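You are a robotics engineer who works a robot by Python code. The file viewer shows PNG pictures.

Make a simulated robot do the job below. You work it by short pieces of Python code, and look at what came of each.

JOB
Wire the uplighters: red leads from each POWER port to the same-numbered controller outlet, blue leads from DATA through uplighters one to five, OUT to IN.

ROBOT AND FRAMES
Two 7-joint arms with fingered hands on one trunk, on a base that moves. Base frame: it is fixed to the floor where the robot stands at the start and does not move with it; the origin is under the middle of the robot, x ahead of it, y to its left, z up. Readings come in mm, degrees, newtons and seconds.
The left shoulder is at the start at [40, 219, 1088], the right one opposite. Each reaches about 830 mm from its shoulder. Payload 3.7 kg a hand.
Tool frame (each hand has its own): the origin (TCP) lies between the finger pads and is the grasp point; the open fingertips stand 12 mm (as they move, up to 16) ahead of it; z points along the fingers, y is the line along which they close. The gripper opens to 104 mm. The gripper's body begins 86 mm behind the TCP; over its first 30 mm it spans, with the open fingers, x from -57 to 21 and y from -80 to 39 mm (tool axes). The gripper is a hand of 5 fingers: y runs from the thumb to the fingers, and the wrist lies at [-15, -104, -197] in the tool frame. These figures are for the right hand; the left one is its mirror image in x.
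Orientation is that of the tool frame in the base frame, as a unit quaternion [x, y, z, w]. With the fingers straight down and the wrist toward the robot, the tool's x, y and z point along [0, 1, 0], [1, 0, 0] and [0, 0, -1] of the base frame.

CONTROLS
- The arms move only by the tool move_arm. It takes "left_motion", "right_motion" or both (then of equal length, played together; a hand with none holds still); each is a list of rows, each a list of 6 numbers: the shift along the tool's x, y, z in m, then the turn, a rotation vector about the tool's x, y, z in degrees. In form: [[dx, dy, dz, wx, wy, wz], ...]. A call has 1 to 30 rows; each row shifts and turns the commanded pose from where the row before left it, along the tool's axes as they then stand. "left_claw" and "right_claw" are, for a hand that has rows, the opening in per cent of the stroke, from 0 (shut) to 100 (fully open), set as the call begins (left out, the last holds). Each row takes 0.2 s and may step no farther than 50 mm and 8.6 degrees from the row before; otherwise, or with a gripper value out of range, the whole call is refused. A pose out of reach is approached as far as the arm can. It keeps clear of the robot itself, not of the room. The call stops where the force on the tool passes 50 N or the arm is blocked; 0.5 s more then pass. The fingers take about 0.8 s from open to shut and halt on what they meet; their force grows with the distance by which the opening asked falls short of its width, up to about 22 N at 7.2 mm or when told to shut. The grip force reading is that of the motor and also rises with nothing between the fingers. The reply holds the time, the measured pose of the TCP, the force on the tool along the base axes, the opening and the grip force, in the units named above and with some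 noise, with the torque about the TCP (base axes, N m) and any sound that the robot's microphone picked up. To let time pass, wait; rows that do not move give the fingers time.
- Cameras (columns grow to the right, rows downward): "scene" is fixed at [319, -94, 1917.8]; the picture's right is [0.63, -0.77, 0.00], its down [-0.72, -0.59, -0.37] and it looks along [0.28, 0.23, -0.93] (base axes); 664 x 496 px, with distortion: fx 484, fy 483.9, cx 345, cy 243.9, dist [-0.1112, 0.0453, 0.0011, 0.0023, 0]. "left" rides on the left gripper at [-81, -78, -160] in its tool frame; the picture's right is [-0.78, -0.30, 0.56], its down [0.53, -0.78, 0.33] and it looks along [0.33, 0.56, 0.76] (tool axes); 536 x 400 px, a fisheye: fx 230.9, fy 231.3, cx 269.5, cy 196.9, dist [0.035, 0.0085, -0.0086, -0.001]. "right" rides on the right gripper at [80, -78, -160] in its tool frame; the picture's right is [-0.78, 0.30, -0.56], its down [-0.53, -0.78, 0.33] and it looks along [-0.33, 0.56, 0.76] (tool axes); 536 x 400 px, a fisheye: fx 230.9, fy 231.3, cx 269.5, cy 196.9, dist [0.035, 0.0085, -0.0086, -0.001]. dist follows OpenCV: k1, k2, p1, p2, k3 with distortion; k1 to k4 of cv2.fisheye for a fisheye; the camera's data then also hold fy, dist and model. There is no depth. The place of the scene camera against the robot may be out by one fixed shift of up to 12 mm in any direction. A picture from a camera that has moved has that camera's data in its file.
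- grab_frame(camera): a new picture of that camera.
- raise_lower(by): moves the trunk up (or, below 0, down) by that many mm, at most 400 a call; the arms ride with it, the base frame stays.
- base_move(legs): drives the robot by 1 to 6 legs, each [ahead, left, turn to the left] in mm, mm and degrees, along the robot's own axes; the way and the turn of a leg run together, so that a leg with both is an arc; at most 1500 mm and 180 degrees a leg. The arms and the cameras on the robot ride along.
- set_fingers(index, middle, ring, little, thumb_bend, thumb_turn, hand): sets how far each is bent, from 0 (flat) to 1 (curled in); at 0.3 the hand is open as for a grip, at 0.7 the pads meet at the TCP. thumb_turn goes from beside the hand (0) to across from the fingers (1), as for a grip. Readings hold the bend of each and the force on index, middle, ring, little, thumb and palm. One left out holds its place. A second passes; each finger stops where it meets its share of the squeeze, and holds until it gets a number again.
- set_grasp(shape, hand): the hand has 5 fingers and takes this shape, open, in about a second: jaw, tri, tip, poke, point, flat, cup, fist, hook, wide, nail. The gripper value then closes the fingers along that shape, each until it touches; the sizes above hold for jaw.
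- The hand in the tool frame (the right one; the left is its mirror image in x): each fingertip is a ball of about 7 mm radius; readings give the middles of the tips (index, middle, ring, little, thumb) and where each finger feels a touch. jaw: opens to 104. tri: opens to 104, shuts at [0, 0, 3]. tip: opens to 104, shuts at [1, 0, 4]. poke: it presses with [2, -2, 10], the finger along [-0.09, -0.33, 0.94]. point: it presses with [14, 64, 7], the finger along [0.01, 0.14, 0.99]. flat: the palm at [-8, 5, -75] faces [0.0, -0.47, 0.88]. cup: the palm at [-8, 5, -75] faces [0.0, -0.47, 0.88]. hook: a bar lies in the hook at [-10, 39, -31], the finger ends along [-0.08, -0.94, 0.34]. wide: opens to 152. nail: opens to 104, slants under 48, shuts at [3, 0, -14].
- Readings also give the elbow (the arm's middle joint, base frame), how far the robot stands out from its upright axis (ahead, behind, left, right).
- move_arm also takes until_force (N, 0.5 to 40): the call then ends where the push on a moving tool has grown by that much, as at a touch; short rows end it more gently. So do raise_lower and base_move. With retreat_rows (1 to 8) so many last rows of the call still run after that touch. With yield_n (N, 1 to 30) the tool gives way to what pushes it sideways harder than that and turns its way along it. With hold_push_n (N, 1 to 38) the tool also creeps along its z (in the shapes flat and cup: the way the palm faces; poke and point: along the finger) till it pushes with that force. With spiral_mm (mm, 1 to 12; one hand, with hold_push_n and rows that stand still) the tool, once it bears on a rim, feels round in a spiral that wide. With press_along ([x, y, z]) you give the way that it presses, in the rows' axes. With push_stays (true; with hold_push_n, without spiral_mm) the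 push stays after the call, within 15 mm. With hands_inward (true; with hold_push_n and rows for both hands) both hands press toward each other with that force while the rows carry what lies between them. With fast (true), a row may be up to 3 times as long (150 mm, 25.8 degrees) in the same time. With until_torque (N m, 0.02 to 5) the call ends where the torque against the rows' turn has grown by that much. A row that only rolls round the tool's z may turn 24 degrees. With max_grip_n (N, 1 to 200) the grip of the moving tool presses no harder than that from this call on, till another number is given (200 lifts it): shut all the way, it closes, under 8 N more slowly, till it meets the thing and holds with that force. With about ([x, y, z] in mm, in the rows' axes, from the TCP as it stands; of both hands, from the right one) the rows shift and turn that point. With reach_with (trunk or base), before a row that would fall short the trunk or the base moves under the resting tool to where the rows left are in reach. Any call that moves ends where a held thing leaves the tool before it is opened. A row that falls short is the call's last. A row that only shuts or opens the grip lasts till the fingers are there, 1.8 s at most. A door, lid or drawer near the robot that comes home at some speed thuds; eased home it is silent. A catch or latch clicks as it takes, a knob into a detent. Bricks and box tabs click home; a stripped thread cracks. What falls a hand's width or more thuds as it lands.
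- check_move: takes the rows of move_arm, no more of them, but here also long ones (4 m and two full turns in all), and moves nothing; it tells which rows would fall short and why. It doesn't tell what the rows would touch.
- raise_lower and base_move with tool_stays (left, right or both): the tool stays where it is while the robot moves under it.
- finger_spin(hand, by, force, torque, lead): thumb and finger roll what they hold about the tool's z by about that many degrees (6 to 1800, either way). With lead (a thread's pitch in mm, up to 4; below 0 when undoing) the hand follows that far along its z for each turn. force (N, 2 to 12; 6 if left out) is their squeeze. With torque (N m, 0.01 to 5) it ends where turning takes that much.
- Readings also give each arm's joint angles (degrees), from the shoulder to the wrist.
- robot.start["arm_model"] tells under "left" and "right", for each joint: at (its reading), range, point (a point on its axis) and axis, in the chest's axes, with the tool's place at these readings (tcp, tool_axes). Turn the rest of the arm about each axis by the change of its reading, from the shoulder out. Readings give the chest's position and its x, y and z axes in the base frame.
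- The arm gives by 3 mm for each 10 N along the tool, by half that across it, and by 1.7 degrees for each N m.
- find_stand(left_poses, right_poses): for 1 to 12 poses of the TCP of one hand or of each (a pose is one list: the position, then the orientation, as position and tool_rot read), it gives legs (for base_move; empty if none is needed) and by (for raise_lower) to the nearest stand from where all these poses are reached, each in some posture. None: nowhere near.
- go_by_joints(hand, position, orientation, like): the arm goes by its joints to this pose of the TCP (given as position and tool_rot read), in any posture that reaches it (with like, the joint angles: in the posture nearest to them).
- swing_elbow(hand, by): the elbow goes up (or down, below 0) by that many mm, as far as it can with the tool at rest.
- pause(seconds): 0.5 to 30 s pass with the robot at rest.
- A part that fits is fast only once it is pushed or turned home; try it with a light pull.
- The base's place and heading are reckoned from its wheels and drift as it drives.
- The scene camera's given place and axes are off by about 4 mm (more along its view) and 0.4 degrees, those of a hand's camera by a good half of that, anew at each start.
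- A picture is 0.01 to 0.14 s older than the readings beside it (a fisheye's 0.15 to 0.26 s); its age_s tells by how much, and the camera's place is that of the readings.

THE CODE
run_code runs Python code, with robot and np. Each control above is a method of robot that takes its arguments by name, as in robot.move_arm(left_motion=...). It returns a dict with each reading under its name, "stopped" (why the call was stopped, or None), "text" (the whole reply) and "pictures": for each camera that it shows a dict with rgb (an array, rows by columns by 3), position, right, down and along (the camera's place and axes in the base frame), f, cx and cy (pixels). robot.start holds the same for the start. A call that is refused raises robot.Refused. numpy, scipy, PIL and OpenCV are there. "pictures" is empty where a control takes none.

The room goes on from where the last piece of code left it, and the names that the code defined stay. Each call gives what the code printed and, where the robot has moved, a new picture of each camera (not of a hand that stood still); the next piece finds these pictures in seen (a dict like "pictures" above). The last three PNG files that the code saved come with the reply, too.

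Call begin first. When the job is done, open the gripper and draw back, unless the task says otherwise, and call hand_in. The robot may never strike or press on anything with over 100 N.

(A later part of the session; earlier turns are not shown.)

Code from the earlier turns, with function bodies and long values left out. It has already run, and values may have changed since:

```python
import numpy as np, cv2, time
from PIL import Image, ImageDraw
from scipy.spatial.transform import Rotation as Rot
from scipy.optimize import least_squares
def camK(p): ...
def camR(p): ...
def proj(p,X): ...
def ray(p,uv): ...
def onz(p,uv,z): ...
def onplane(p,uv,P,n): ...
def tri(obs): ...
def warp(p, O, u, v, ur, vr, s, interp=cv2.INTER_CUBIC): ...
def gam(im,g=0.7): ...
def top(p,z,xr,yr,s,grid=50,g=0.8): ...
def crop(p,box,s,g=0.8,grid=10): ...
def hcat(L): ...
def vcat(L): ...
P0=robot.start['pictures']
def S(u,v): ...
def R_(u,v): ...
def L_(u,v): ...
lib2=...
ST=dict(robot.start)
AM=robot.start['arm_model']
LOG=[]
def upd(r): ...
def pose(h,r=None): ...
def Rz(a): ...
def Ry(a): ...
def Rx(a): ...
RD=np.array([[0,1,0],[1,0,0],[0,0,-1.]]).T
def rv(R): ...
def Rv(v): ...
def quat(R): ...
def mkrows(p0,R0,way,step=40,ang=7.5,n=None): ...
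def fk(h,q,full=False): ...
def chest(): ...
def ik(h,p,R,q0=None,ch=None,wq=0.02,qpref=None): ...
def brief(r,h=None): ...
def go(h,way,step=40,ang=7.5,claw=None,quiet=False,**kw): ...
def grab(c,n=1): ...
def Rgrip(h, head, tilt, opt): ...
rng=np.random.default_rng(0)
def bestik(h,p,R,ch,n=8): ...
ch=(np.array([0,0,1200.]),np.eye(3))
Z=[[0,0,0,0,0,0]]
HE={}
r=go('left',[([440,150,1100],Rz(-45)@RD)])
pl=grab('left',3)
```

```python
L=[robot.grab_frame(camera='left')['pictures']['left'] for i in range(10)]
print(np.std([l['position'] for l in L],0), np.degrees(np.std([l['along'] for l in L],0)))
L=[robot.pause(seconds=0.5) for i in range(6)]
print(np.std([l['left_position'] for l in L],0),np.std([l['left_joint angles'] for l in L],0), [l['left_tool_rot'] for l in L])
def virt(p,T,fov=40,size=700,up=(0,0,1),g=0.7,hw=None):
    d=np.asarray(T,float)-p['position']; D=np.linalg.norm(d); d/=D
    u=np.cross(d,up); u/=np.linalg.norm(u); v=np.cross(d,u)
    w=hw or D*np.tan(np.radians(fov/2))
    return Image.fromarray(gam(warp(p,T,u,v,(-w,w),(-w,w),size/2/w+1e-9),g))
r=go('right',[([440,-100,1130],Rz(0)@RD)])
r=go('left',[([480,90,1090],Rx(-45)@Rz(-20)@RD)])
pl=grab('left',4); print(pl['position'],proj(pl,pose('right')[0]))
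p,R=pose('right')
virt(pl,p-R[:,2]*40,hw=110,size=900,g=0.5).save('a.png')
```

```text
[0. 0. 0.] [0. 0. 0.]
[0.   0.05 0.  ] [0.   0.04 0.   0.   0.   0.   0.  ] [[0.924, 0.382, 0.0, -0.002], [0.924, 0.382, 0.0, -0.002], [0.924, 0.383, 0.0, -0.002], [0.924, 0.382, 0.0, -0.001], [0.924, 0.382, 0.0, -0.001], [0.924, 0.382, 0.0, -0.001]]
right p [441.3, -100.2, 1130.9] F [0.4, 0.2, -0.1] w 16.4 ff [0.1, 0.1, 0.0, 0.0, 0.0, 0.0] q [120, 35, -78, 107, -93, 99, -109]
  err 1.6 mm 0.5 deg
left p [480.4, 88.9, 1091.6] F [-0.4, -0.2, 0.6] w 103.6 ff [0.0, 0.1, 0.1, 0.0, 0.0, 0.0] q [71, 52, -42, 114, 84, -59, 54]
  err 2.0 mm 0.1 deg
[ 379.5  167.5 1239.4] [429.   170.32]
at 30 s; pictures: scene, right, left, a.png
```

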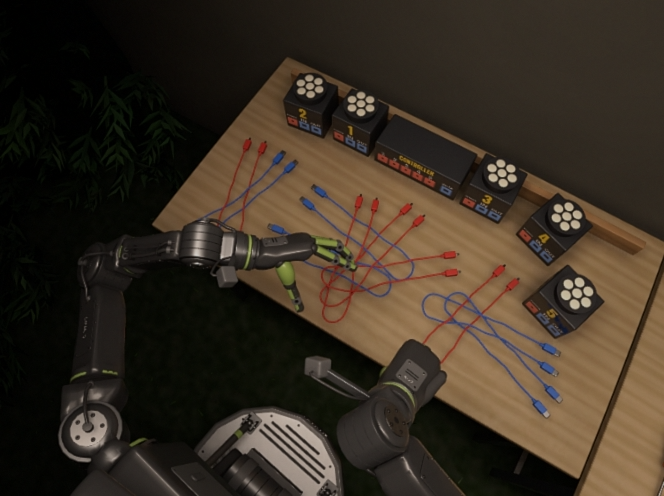

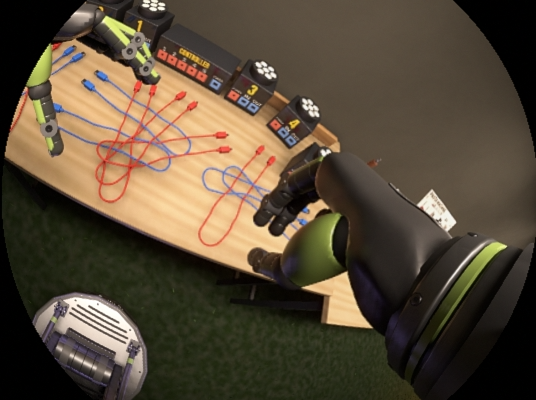

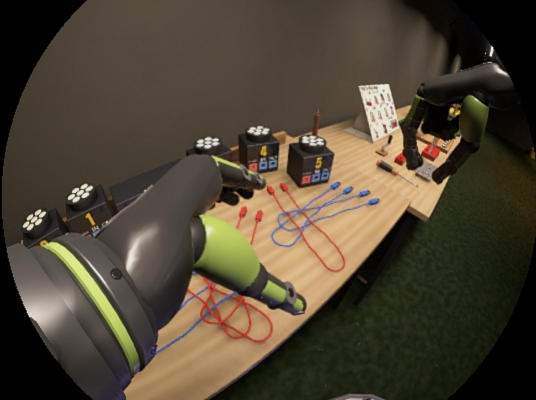

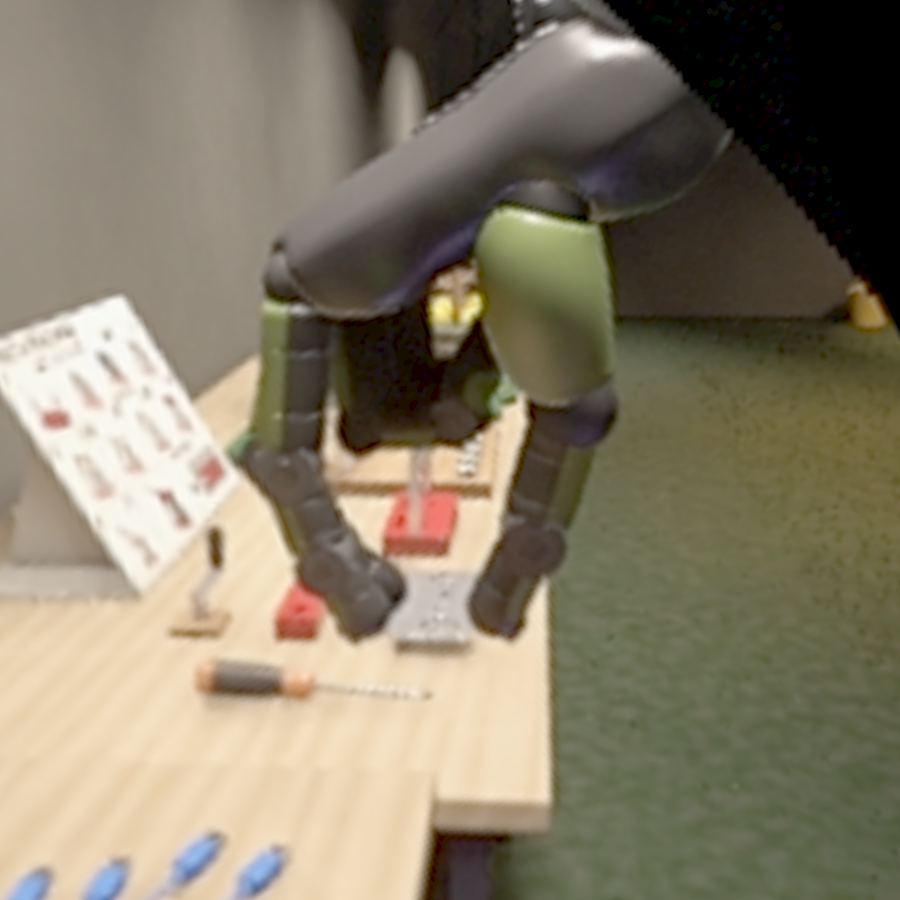

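```python
r=go('left',[([420,300,1120],Ry(-25)@RD)])
r=go('right',[([420,-300,1120],Ry(-25)@RD)])
upd(robot.set_grasp(shape='tri',hand='left'))
upd(robot.move_arm(left_motion=Z*3,left_claw=16))
r=upd(robot.base_move(legs=[[170,40,8]])); print(r['text'])
```

```text
left p [419.3, 302.2, 1120.6] F [-0.7, 0.7, 0.1] w 103.6 ff [0.0, 0.0, 0.1, 0.0, 0.0, 0.0] q [82, 79, -38, 134, 70, -85, 50]
  err 2.4 mm 0.2 deg
right p [417.5, -300.5, 1118.8] F [-0.2, 0.3, 0.7] w 16.4 ff [0.0, 0.1, 0.0, 0.1, 0.1, 0.0] q [112, 82, -72, 134, -108, 79, -127]
  err 2.8 mm 0.3 deg
time: 39.8
left_position: [544.4, 411.3, 1118.6]
left_tool_rot: [0.639, 0.738, 0.162, 0.142]
left_contact_force: [0.5, -0.2, -1.1]
left_torque: [0.01, 0.02, 0.03]
left_gripper_width: 17.2
left_grip_force: 0.0
left_shape: tri
left_bend: [0.64, 0.64, 0.95, 0.96, 0.64, 1.0]
left_finger forces: [0.0, 0.1, 0.0, 0.0, 0.1, 0.1]
left_fingertips: [[-8.5, 15.4, 4.5], [8.5, 15.4, 4.0], [24.9, -8.4, -55.5], [36.2, -9.1, -62.1], [-0.5, -17.8, 3.4]]
left_joint angles: [81.8, 78.7, -38.3, 133.6, 69.8, -84.5, 50.3]
left_elbow: [210.5, 591.0, 1094.3]
right_position: [628.2, -185.2, 1119.3]
right_tool_rot: [0.642, 0.736, 0.164, 0.139]
right_contact_force: [0.1, 0.3, -0.2]
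right_torque: [-0.01, 0.0, 0.02]
right_gripper_width: 16.4
right_grip_force: 0.1
right_shape: tri
right_bend: [0.64, 0.64, 0.95, 0.96, 0.64, 1.0]
right_finger forces: [0.0, 0.0, 0.0, 0.0, 0.0, 0.0]
right_fingertips: [[9.4, 14.3, 4.1], [-9.4, 15.2, 3.7], [-25.1, -6.9, -55.8], [-37.4, -7.6, -61.8], [0.1, -17.0, 3.5]]
right_joint angles: [112.4, 82.2, -71.7, 134.0, -108.5, 78.7, -126.8]
right_elbow: [340.3, -460.2, 1119.6]
trunk travel left (down, up): [-327.0, 145.0]
robot x, y, heading: [171.5, 57.2, 8.1]
stands out: [459.0, 386.0, 600.0, 598.0]
chest position: [171.9, 52.8, 1089.9]
chest axes: [[0.9899, 0.1418, -0.0012], [-0.1418, 0.9899, -0.0003], [0.0012, 0.0005, 1.0]]
at 40 s; pictures: scene, right, left
```

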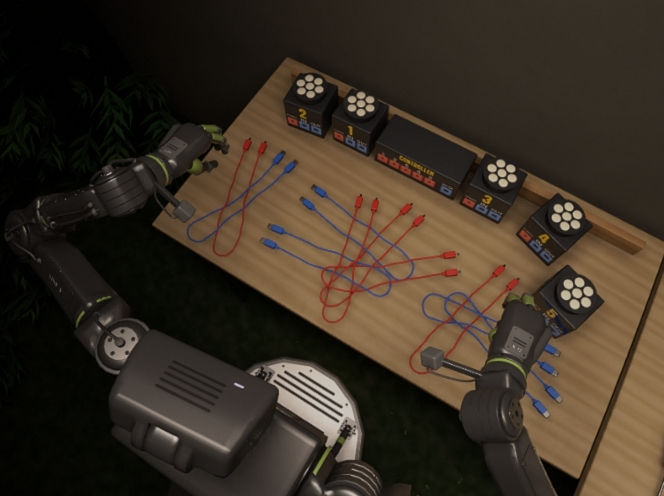

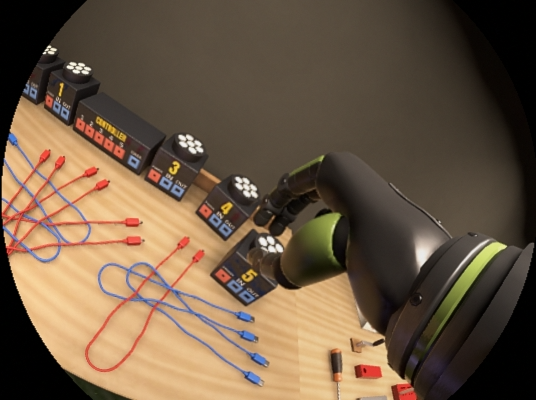

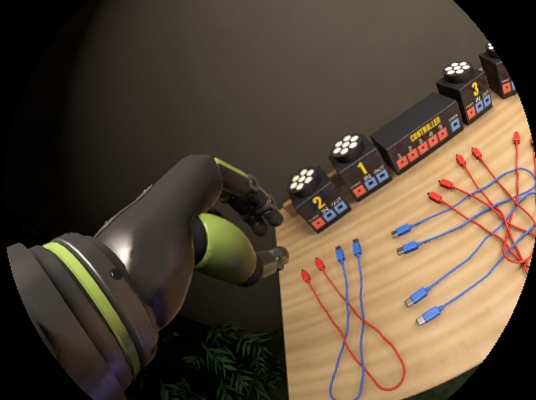

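```python
lib3 = r'''
ZT=824.
# boxes: front-centre x,y, heading, width, depth, height
BOX={'2':[846,470,14,112,112,135],'1':[876,346,8,112,112,135],'C':[902,162,8,232,105,70],'3':[930,-24,8,112,112,135],'4':[931,-181,-12,112,112,135],'5':[790,-289,-12,112,112,135]}
HS=np.array([[10,16,3,8],[-10,16,3,8],[0,-17,3,9],[10,40,-35,11],[-10,40,-35,11],[0,-38,-25,12],[0,-40,-65,19],[8,28,-80,16],[-12,28,-80,16],[-40,25,-80,18],[-28,12,-42,10],[-45,12,-48,10],
 [0,-15,-100,23],[-35,-15,-100,23],[0,-55,-125,24],[-33,-55,-125,24],[-15,-75,-160,42],[-15,-104,-197,52],[80,-78,-160,27],[50,-100,-185,15]],float)
def spheres(h,p,R):
    H=HS.copy()
    if h=='left': H[:,0]*=-1
    return H[:,:3]@R.T+p,H[:,3]
def clear(h,p,R,skip=0):
    X,r=spheres(h,np.asarray(p,float),R); X=X[skip:]; r=r[skip:]
    d=X[:,2]-ZT-r; out={'table':(d.min(),d.argmin()+skip)}
    for k,(x,y,a,w,dp,ht) in BOX.items():
        Q=(X-[x,y,ZT])@Rz(a)-[dp/2,0,ht/2]
        d=np.linalg.norm(np.maximum(np.abs(Q)-[dp/2,w/2,ht/2],0),axis=1)-r; out[k]=(d.min(),d.argmin()+skip)
    k=min(out,key=lambda k:out[k][0]); return round(out[k][0],1),k,int(out[k][1])
def pathclear(h,way):
    p0,R0=pose(h); best=(1e9,)
    for p1,R1 in way:
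        p1=np.asarray(p1,float); w=rv(R0.T@R1)
        for t in np.linspace(0.05,1,20): best=min(best,clear(h,p0+(p1-p0)*t,R0@Rv(w*t)))
        p0,R0=p1,R1
    return best
def chk(h,way):
    p0,R0=pose(h); rows=mkrows(p0,R0,way,150,30)
    return robot.check_move(**{h+'_motion':rows})['text']
def sgo(h,way,minc=15,**kw):
    c=pathclear(h,way)
    if c[0]<minc: raise Exception('clearance %s'%(c,))
    return go(h,way,**kw)
VIEWS=[]; STAND=[1]
def snap(h,n=4,tag=''):
    p=grab(h,n); p['hand']=h; p['tcp']=pose(h); p['stand']=STAND[0]; p['tag']=tag; p['q']=ST[h+'_joint angles']; VIEWS.append(p); return p
'''
open('lib3.py','w').write(lib3); exec(lib3)
way=[([700,-400,1000],Rz(-20)@Ry(-30)@RD),([770,-440,900],Rz(-30)@Ry(-35)@RD)]
print(pathclear('right',way), chk('right',way))
```

```text
(np.float64(54.8), 'table', 2) right hand would fall short: row 3 (row 3: joint 5 at its end (1 is at the shoulder); short by 48.0 mm and 5.0 degrees; another posture of the arm reaches the last pose; with reach_with the robot looks for a place from which the rows are in reach)
right fingertips at the last pose, as now bent (base frame): [[787.0, -439.0, 906.0], [778.0, -454.0, 906.0], [725.0, -442.0, 942.0], [715.0, -450.0, 946.0], [759.0, -433.0, 888.0]]
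at 40 s; pictures: scene
```

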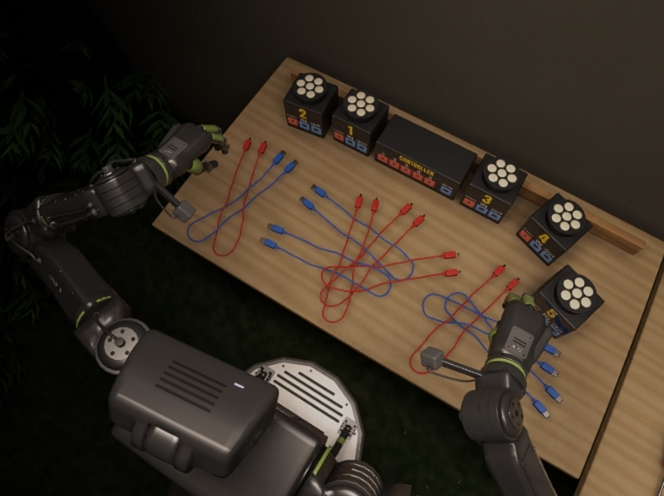

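```python
def swivels(h,p,R,ch=None,n=14,seed=0):
    rng=np.random.default_rng(seed); rg=np.array(AM[h]['range']); out=[]
    for i in range(n):
        q0=rg.mean(1)+(rg[:,1]-rg[:,0])*rng.uniform(-.42,.42,7)
        q,e,m,pts=ik(h,p,R,q0,ch,wq=0.004)
        if e<1.5: out.append((m,q,pts[3]))
    return out
def summ(h,p,R,ch=None,n=16):
    o=swivels(h,p,R,ch,n); s=''
    for sg in(1,-1):
        c=[x for x in o if x[1][5]*sg>0 and x[2][2]>940]
        if c:
            m,q,e=max(c,key=lambda x:x[0]); s+=' | m%3d %s e%s'%(m,np.round(q).astype(int).tolist(),np.round(e).astype(int).tolist())
        else: s+=' | none'
    return s
t=time.time()
ch=(np.array([0,0,1150.]),np.eye(3))
for h,sg in(('right',-1),('left',1)):
  for x,y in [(640,250),(620,400),(520,550),(450,400)]:
    for head in (0,45,90):
        print(h,x,y*sg,-head*sg,summ(h,[x,y*sg,850],Rgrip(h,-head*sg,12,'B'),ch))
print(time.time()-t)
```

```text
right 640 -250 0  | m 24 [84, 18, -103, 54, -121, 91, -45] e[345, -297, 1115] | m 28 [89, 16, -114, 54, 68, -86, 137] e[348, -291, 1137]
right 640 -250 45  | m 24 [74, 36, -85, 78, -140, 73, -81] e[296, -393, 1079] | m 31 [53, 28, -47, 78, 19, -83, 80] e[275, -358, 989]
right 640 -250 90  | m 34 [87, 43, -107, 72, -101, 34, -137] e[283, -423, 1132] | m 57 [57, 39, -54, 72, 56, -57, 30] e[261, -408, 1023]
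right 620 -400 0  | m 32 [85, 37, -104, 62, -124, 83, -53] e[302, -396, 1123] | m 19 [62, 34, -57, 62, 24, -96, 112] e[284, -384, 1034]
right 620 -400 45  | m 31 [74, 54, -86, 77, -133, 59, -94] e[236, -464, 1096] | m 45 [52, 48, -49, 77, 34, -70, 72] e[224, -444, 1023]
right 620 -400 90  | m 22 [91, -1, 117, 62, 118, 62, 107] e[356, -235, 1149] | m 58 [53, 49, -43, 62, 71, -56, 4] e[222, -451, 1031]
right 520 -550 0  | m 32 [79, 65, -95, 80, -132, 78, -61] e[187, -500, 1120] | m 36 [77, 65, -92, 80, 47, -78, 118] e[186, -500, 1115]
right 520 -550 45  | m 41 [78, 77, -96, 83, -122, 44, -107] e[127, -525, 1129] | m 61 [39, 73, -46, 83, 52, -53, 64] e[116, -520, 1078]
right 520 -550 90  | m 29 [92, 20, 117, 59, 114, 73, 94] e[330, -347, 1149] | m 39 [32, 49, 7, 59, 62, -75, -24] e[166, -461, 986]
right 450 -400 0  | m 20 [87, 63, -108, 111, -130, 95, -32] e[200, -494, 1136] | m 18 [82, 63, -102, 111, 48, -97, 146] e[196, -495, 1125]
right 450 -400 45  | m 21 [81, 80, -103, 118, -143, 63, -75] e[112, -529, 1134] | m 26 [68, 80, -88, 118, 37, -65, 103] e[108, -529, 1123]
right 450 -400 90  | m 21 [83, 86, -103, 105, -103, 32, -151] e[81, -535, 1140] | m 38 [33, 85, -51, 105, 76, -36, 27] e[74, -535, 1119]
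left 640 250 0  | m 24 [84, 18, -104, 54, -121, 90, -45] e[345, 296, 1117] | m 29 [89, 16, -115, 54, 69, -85, 138] e[348, 289, 1139]
left 640 250 -45  | m 25 [75, 37, -87, 78, -139, 72, -81] e[296, 391, 1085] | m 32 [53, 29, -48, 78, 20, -83, 80] e[275, 358, 991]
left 640 250 -90  | m 33 [86, 43, -105, 72, -101, 35, -138] e[281, 422, 1130] | m 57 [56, 39, -52, 72, 55, -58, 28] e[260, 404, 1020]
left 620 400 0  | m 31 [83, 38, -100, 62, -126, 84, -54] e[300, 396, 1117] | m 19 [63, 35, -60, 62, 26, -95, 113] e[285, 385, 1039]
left 620 400 -45  | m 31 [75, 54, -88, 77, -132, 59, -94] e[236, 461, 1100] | m 45 [53, 48, -50, 77, 34, -69, 73] e[224, 444, 1027]
left 620 400 -90  | m 22 [91, 0, 117, 62, 118, 62, 107] e[356, 235, 1148] | m 59 [54, 50, -45, 62, 73, -55, 4] e[222, 450, 1036]
left 520 550 0  | m 35 [85, 65, -104, 79, -129, 75, -59] e[191, 496, 1133] | m 39 [84, 65, -102, 79, 51, -75, 120] e[190, 496, 1131]
left 520 550 -45  | m 42 [79, 77, -97, 82, -122, 43, -108] e[128, 522, 1131] | m 61 [39, 73, -45, 82, 52, -53, 63] e[116, 517, 1078]
left 520 550 -90  | m 29 [91, 21, 117, 58, 115, 73, 94] e[329, 346, 1147] | m 40 [32, 50, 5, 58, 64, -74, -24] e[165, 462, 991]
left 450 400 0  | m 20 [87, 63, -108, 111, -130, 94, -33] e[199, 492, 1137] | m 19 [83, 63, -103, 111, 49, -96, 146] e[196, 493, 1129]
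left 450 400 -45  | m 21 [81, 80, -103, 118, -143, 63, -75] e[111, 527, 1136] | m 26 [89, 80, -112, 118, 38, -62, 107] e[114, 526, 1143]
left 450 400 -90  | m 20 [83, 86, -103, 105, -102, 32, -152] e[81, 533, 1141] | m 39 [36, 85, -54, 105, 77, -36, 27] e[75, 532, 1122]
17.55732011795044
at 40 s; pictures: none, as the robot has not moved
```

```python
r=upd(robot.raise_lower(by=60)); brief(r)
p=[660,-260,1130]; R=Rz(0)@Ry(-25)@RD
q,e,m,pts=ik('right',p,R,[70,60,-45,110,70,-70,45]); print(q,e,m,pts[3])
r=upd(robot.go_by_joints(hand='right',position=p,orientation=quat(R),like=q.tolist())); brief(r,'right'); print(r['right_elbow'],r['chest position'])
print(pathclear('right',way), chk('right',way))
```

```text
left p [544.0, 410.0, 1179.2] F [0.0, 0.0, -0.2] w 17.2 ff [0.1, 0.0, 0.0, 0.0, 0.0, 0.0] q [80, 79, -37, 134, 69, -84, 50]
right p [626.7, -186.0, 1178.2] F [0.5, -0.4, -0.7] w 16.4 ff [0.0, 0.0, 0.0, 0.0, 0.0, 0.0] q [110, 82, -70, 134, -109, 79, -127]
[ 71.42  92.51 -45.29 131.01  61.3  -67.43  51.73] 0.009702801035579137 12.988846556795266 [ 290.88 -473.72 1163.44]
right p [659.9, -261.1, 1129.9] F [0.7, 0.1, 0.0] w 16.4 ff [0.1, 0.0, 0.1, 0.0, 0.0, 0.0] q [82, 92, -55, 131, 61, -68, 51]
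[291.0, -474.2, 1160.8] [171.9, 52.5, 1150.1]
(np.float64(54.8), 'table', 2) every row is in reach
right fingertips at the last pose, as now bent (base frame): [[788.0, -438.0, 905.0], [779.0, -453.0, 905.0], [725.0, -441.0, 942.0], [716.0, -449.0, 946.0], [760.0, -432.0, 887.0]]
at 45 s; pictures: scene, right, left
```

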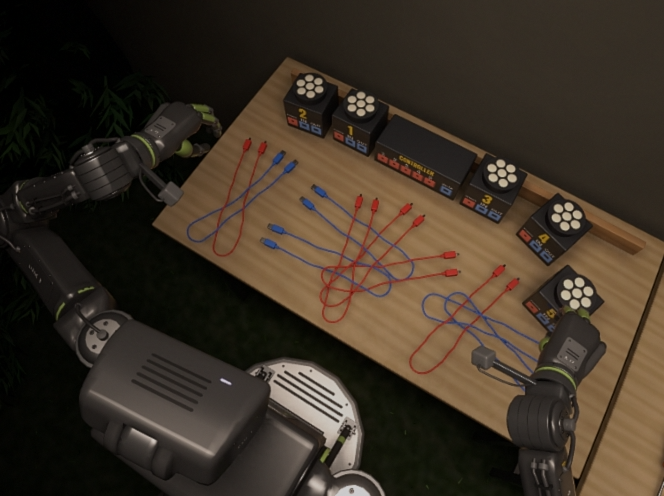

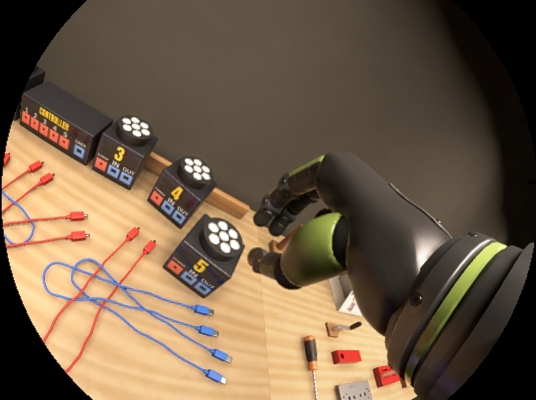

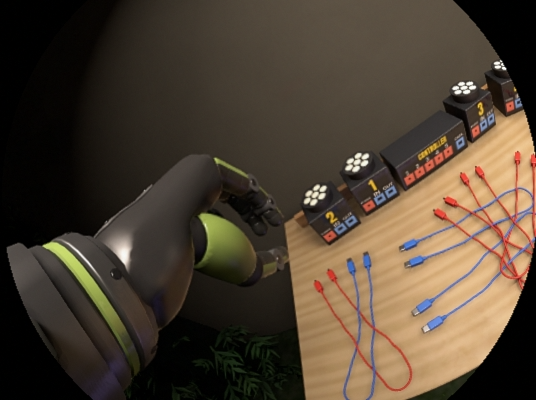

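```python
snap('right'); snap('left')
sgo('right',way[:1]); snap('right')
sgo('right',way[1:]); v=snap('right',6)
print(v['position'])
hcat([virt(v,[788,-289,850],hw=65,size=800),virt(v,[730,-360,828],hw=50,size=800)]).save('a.png')
```

```text
right p [701.7, -398.1, 1000.4] F [-0.3, 0.2, -0.6] w 16.4 ff [0.0, 0.0, 0.1, 0.0, 0.0, 0.0] q [67, 100, -76, 121, 21, -50, 83]
  err 2.6 mm 0.3 deg
right p [769.6, -440.4, 899.8] F [0.2, -0.6, -0.3] w 16.4 ff [0.0, 0.1, 0.1, 0.1, 0.0, 0.1] q [59, 82, -84, 100, -2, -54, 106]
  err 0.6 mm 0.2 deg
[ 675.2 -294.3  986.8]
at 49 s; pictures: scene, right, a.png
```

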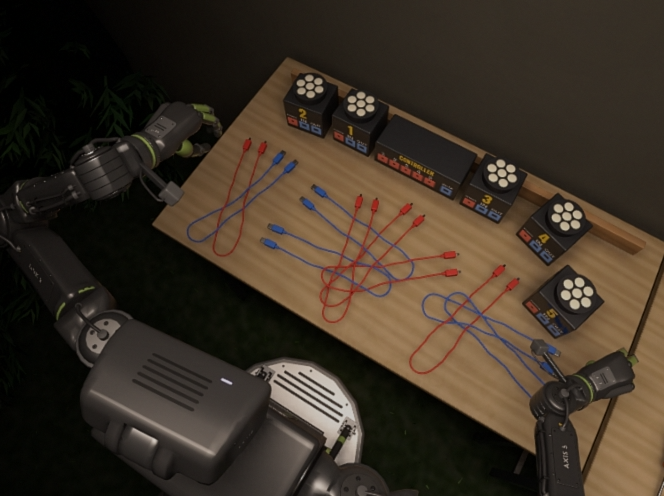

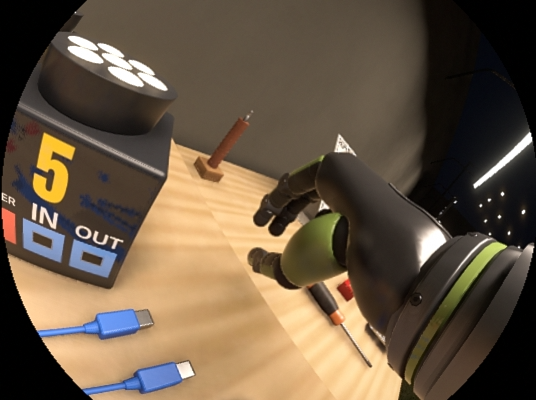

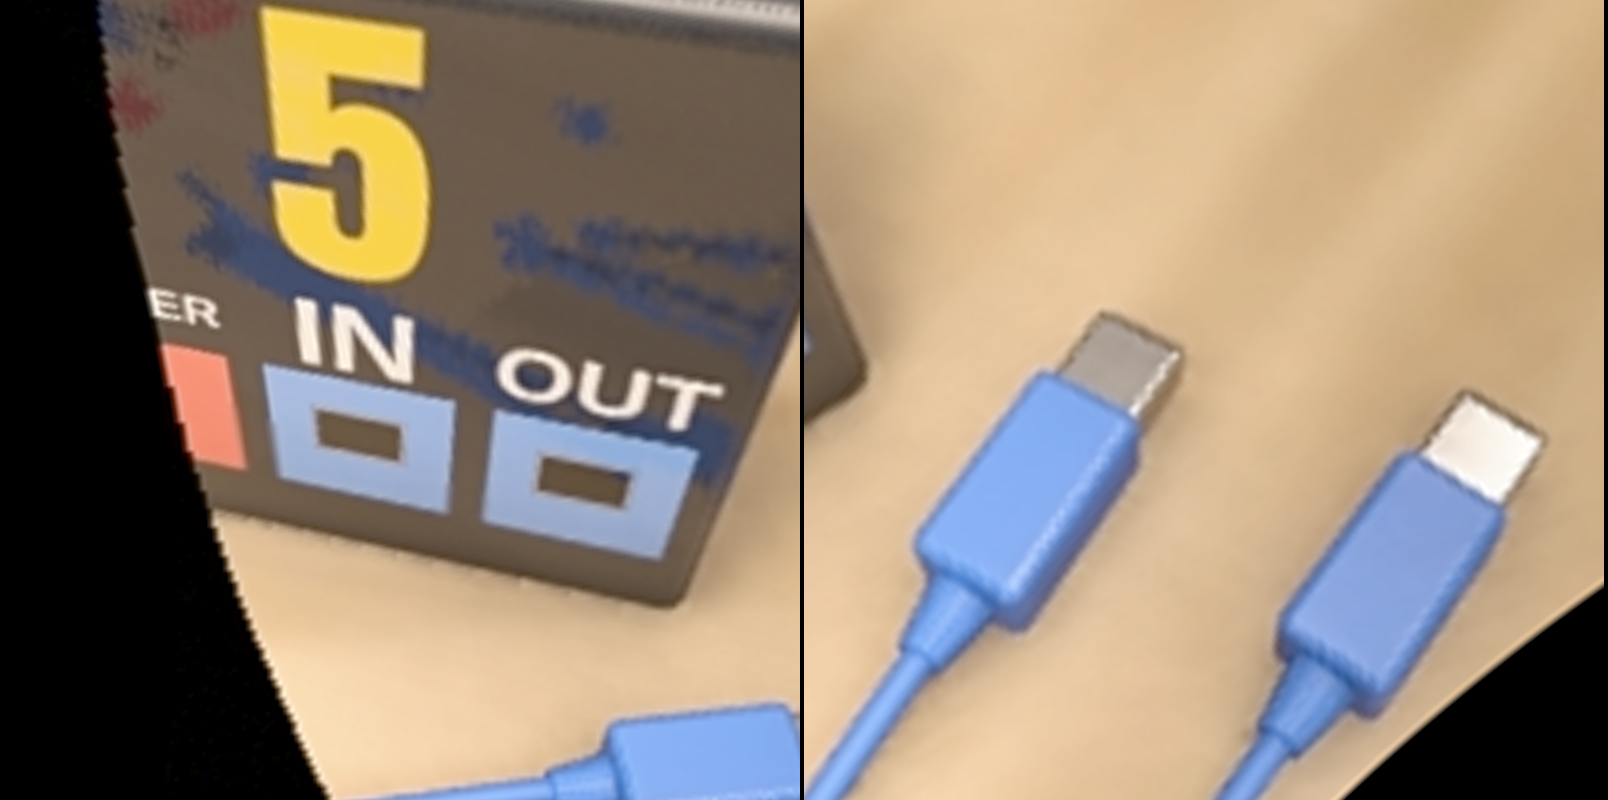

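```python
poses=[([730,-370,900],Rz(-15)@Ry(-45)@RD),
([700,-330,900],Rgrip('right',-12,30,'B')),
([720,-260,880],Rgrip('right',-12,15,'B')),
([760,-170,900],Rgrip('right',-12,30,'B')),
([830,-170,890],Rz(-30)@Ry(-35)@RD),
([850,-100,885],Rz(0)@Ry(-45)@RD),
([830,-20,885],Rz(20)@Ry(-30)@RD),
([790,60,890],Rz(40)@Ry(-40)@RD),
]
for w in poses:
    c=pathclear('right',[w]); t=chk('right',[w]).split('\n')[0]; print(c,t)
    if c[0]>20 and 'every row' in t:
        go('right',[w],quiet=True); upd(robot.pause(seconds=0.5)); snap('right')
n=len(VIEWS)
vcat([hcat([v['rgb'] for v in VIEWS[i:i+3]]) for i in range(4,n,3)]).save('a.png')
```

```text
(np.float64(30.4), '5', 0) every row is in reach
(np.float64(31.6), '5', 0) every row is in reach
(np.float64(42.5), 'table', 1) every row is in reach
(np.float64(42.9), '5', 0) every row is in reach
right p [761.0, -167.0, 899.6] F [-0.5, -1.7, -0.2] w 16.4 ff [0.0, 0.0, 0.1, 0.1, 0.1, 0.0] q [75, 37, -85, 92, 41, -116, 168]
  err 3.2 mm 0.3 deg
(np.float64(24.3), '5', 4) every row is in reach
(np.float64(26.8), '5', 11) every row is in reach
(np.float64(37.7), 'table', 2) every row is in reach
(np.float64(41.3), 'table', 2) every row is in reach
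at 66 s; pictures: scene, right, a.png
```

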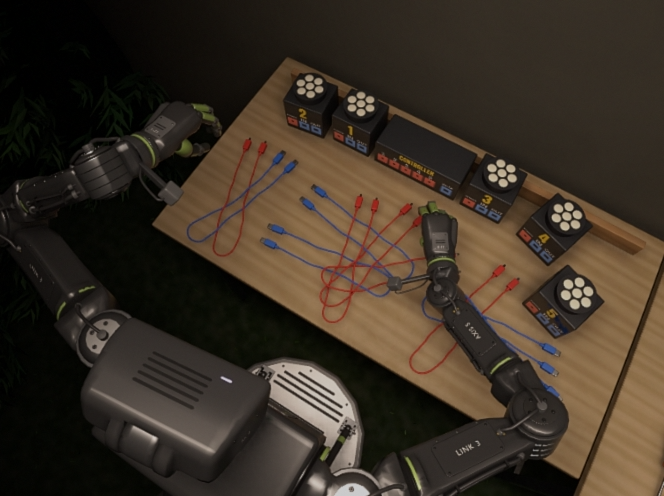

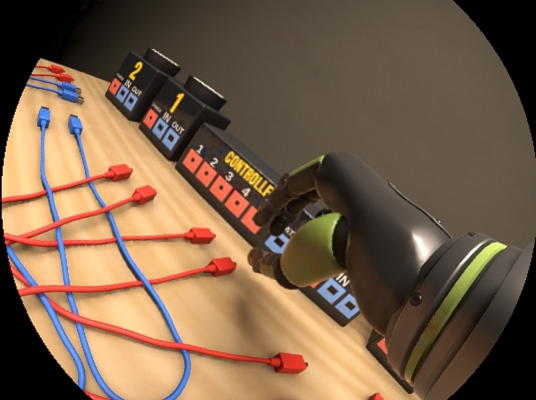

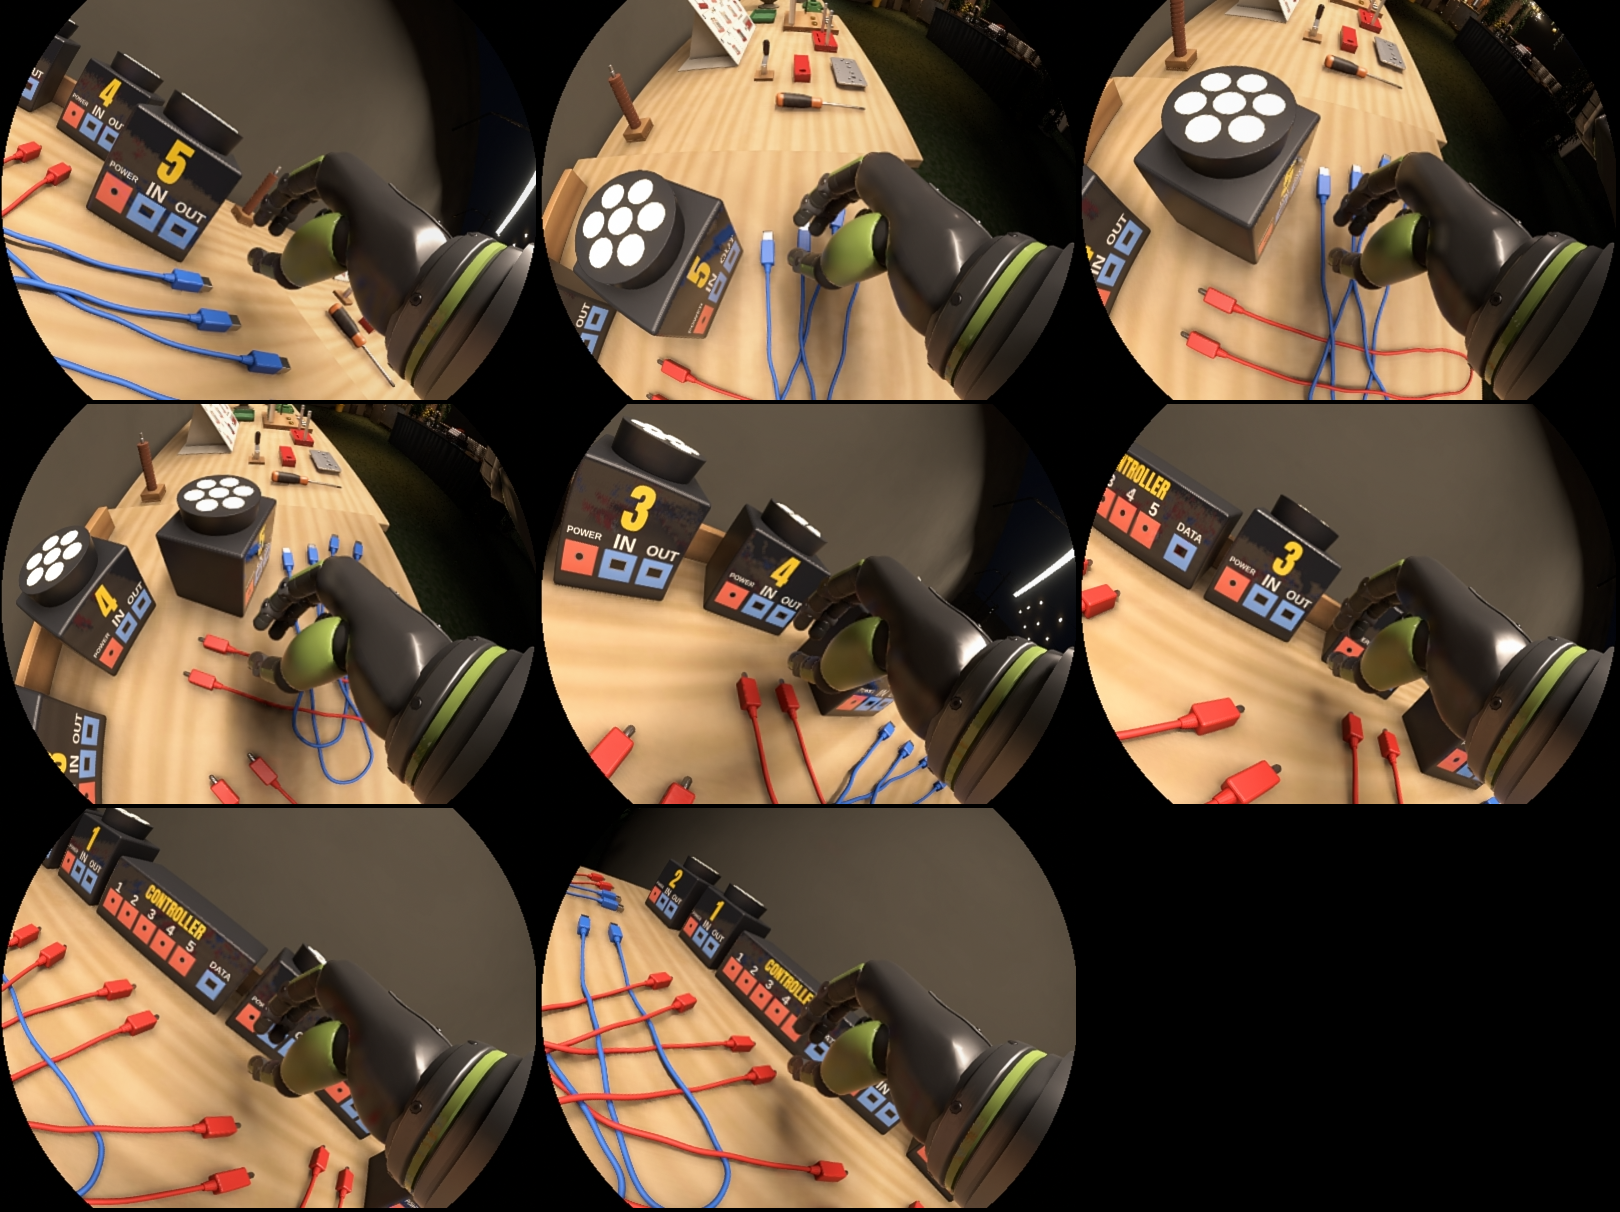

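```python
sgo('right',[([720,-150,1020],Rz(10)@Ry(-25)@RD)],quiet=True); upd(robot.pause(seconds=0.5)); snap('right')
n0=len(VIEWS)
poses=[([680,480,1000],Rz(15)@Ry(-25)@RD),
([760,560,885],Rz(25)@Ry(-42)@RD),
([740,480,890],Rgrip('left',12,30,'B')),
([770,380,885],Rgrip('left',8,35,'B')),
([740,400,880],Rgrip('left',8,10,'B')),
([810,400,885],Rz(35)@Ry(-42)@RD),
([820,300,885],Rz(15)@Ry(-45)@RD),
([820,200,885],Rz(-10)@Ry(-35)@RD),
([760,100,890],Rz(-35)@Ry(-40)@RD),
]
for w in poses:
    c=pathclear('left',[w]); t=chk('left',[w]).split('\n')[0]; print(c,t)
    if c[0]>20 and 'every row' in t:
        go('left',[w],quiet=True); upd(robot.pause(seconds=0.5)); snap('left')
n=len(VIEWS)
vcat([hcat([v['rgb'] for v in VIEWS[i:i+3]]) for i in range(n0,n,3)]).save('a.png')
```

```text
right p [722.5, -151.8, 1023.7] F [0.4, -0.4, 0.1] w 16.4 ff [0.0, 0.0, 0.1, 0.0, 0.1, 0.0] q [121, 72, -124, 127, 35, -50, 77]
  err 4.8 mm 0.2 deg
(np.float64(141.6), '2', 0) every row is in reach
(np.float64(38.4), 'table', 2) every row is in reach
(np.float64(39.6), 'table', 2) every row is in reach
(np.float64(44.8), 'table', 1) every row is in reach
(np.float64(43.2), 'table', 1) every row is in reach
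(np.float64(28.1), '2', 0) every row is in reach
(np.float64(29.9), '2', 0) every row is in reach
(np.float64(37.1), 'table', 2) every row is in reach
(np.float64(39.7), 'table', 2) every row is in reach
at 88 s; pictures: scene, right, left, a.png
```

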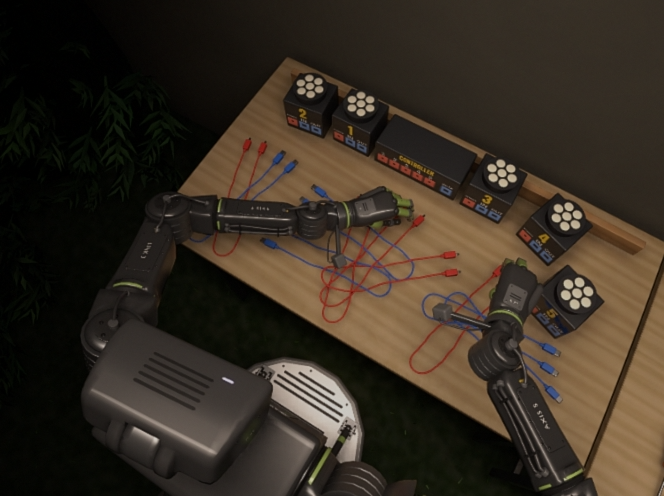

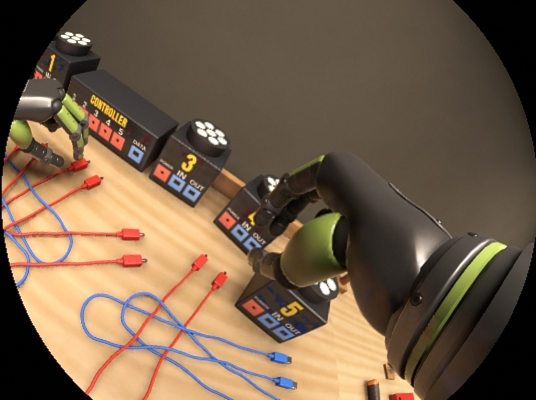

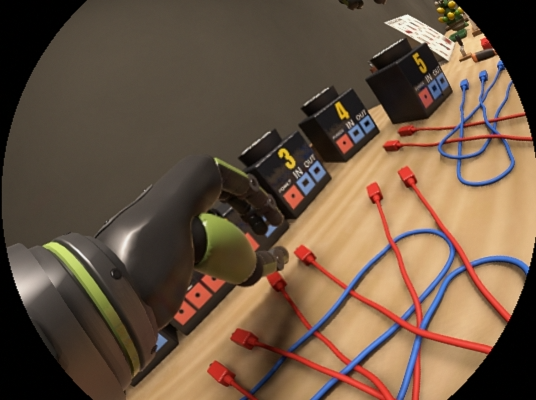

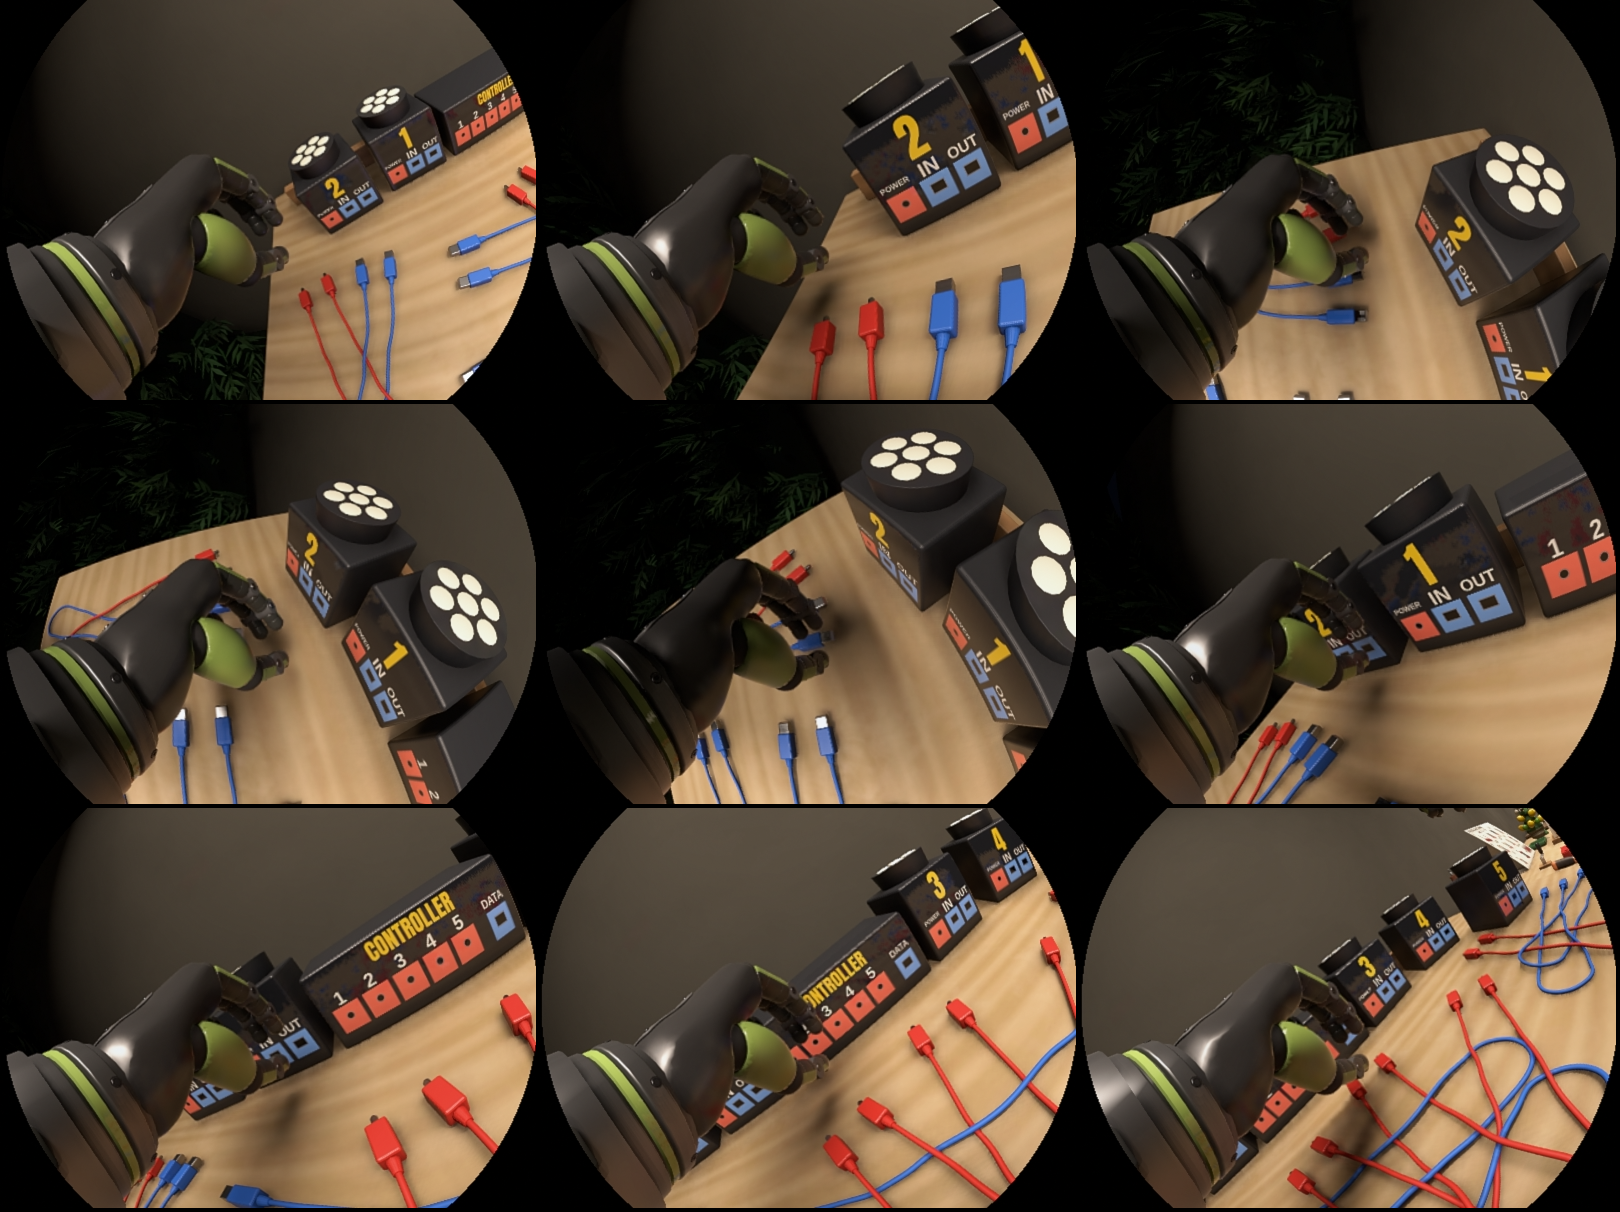

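```python
import pickle
pickle.dump(VIEWS,open('views1.pkl','wb'))
def blobs(v):
    im=cv2.resize(v['rgb'],None,fx=3,fy=3,interpolation=cv2.INTER_CUBIC).astype(float); r,g,b=im[...,0],im[...,1],im[...,2]
    out=[]
    for col,m in(('r',(r>1.65*g)&(r>100)&(r<3.2*g)),('b',(b>1.2*r)&(b>75))):
        cs,hi=cv2.findContours(m.astype(np.uint8),cv2.RETR_CCOMP,cv2.CHAIN_APPROX_NONE)
        for i,c in enumerate(cs):
            if hi[0][i][3]!=-1 or hi[0][i][2]==-1: continue
            A=cv2.contourArea(c)
            if A<500 or A/cv2.contourArea(cv2.convexHull(c))<0.9: continue
            M=cv2.moments(c); out.append((col,np.array([M['m10']/M['m00'],M['m01']/M['m00']])/3-1/3,A/9))
    return out
OFF={'U':{'P':35,'I':0,'O':-35},'C':{'1':90,'2':56.4,'3':22.8,'4':-10.8,'5':-44.4,'D':-90}}
DEV={'2':[835,478,14],'1':[868,345,8],'C':[897,161,8],'3':[925,-26,8],'4':[928,-182,-12],'5':[786,-289,-12]}
ZP=[851.]
def ports(d): return OFF['C' if d=='C' else 'U']
def port(d,k,dev=None):
    x,y,a=(dev or DEV)[d]; return np.array([x,y,ZP[0]])+Rz(a)[:,1]*ports(d)[k]
pobs={}
for i,v in enumerate(VIEWS):
    for col,uv,A in blobs(v):
        X=onz(v,uv,851)
        c=[(np.linalg.norm(proj(v,port(d,k))-uv),d,k) for d in DEV for k in ports(d) if (k in'IOD')==(col=='b')]
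        e,d,k=min(c)
        if e<15 and k not in 'IO2345' : pobs.setdefault((d,k),[]).append((i,uv))
for key,o in sorted(pobs.items()):
    if len(o)>1:
        X,res=tri([(VIEWS[i],uv) for i,uv in o]); print(key,len(o),X,X-port(*key),np.abs(res).max())
```

```text
('1', 'P') 9 [858.37 376.16 855.49] [-4.76 -3.5   4.49] 3.5
('2', 'P') 5 [818.28 499.22 857.79] [ -8.25 -12.74   6.79] 2.8
('3', 'P') 6 [910.07   9.04 855.35] [-10.06   0.38   4.35] 2.9
('4', 'P') 11 [ 925.65 -146.69  854.41] [-9.62  1.08  3.41] 8.7
('5', 'P') 6 [ 783.81 -248.78  855.29] [-9.47  5.98  4.29] 2.7
('C', '1') 6 [878.62 248.94 854.28] [-5.85 -1.19  3.28] 3.7
('C', 'D') 7 [904.77  71.72 853.97] [-4.76 -0.16  2.97] 2.1
at 88 s; pictures: none, as the robot has not moved
```

```python
DEV={'2':[827,465,14],'1':[863.2,341.5,8],'C':[891.5,160.5,8],'3':[915,-25.6,8],'4':[918.4,-181,-12],'5':[776.5,-283,-12]}; ZP[0]=855
def face(v,d,s=6,hw=None,zr=(-32,30),dev=None):
    x,y,a=(dev or DEV)[d]; hw=hw or (120 if d=='C' else 60)
    return warp(v,[x,y,ZP[0]],-Rz(a)[:,1],[0,0,-1],(-hw,hw),(-zr[1],-zr[0]),s)
for i,v in enumerate(VIEWS): print(i,v['hand'],v['position'])
vcat([hcat([face(VIEWS[4],'5'),face(VIEWS[8],'3')]),hcat([face(VIEWS[14],'2'),face(VIEWS[18],'1')]),face(VIEWS[19],'C')]).save('a.png')
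```

```text
0 right [ 523.9 -179.9 1241.9]
1 left [ 418.4  311.7 1292.8]
2 right [ 590.8 -272.4 1099.6]
3 right [ 675.2 -294.3  986.8]
4 right [ 589.  -248.7  957.2]
5 right [ 707.7 -251.7 1077.4]
6 right [ 773.  -191.4 1057.3]
7 right [ 767.4  -90.4 1078.1]
8 right [737.8 -24.1 978.1]
9 right [682.6 -21.  943.5]
10 right [663.1   5.5 983.3]
11 right [614.5  16.2 962.2]
12 right [ 573.2  -98.2 1135.6]
13 left [ 568.6  366.2 1113.3]
14 left [644.8 417.6 954.8]
15 left [ 747.8  403.2 1069.6]
16 left [ 758.3  299.9 1063.3]
17 left [ 801.4  330.8 1053.4]
18 left [721.5 241.3 952.6]
19 left [679.9 178.8 942.4]
20 left [652.8 147.6 971.5]
21 left [581.8 127.2 963. ]
at 88 s; pictures: a.png
```

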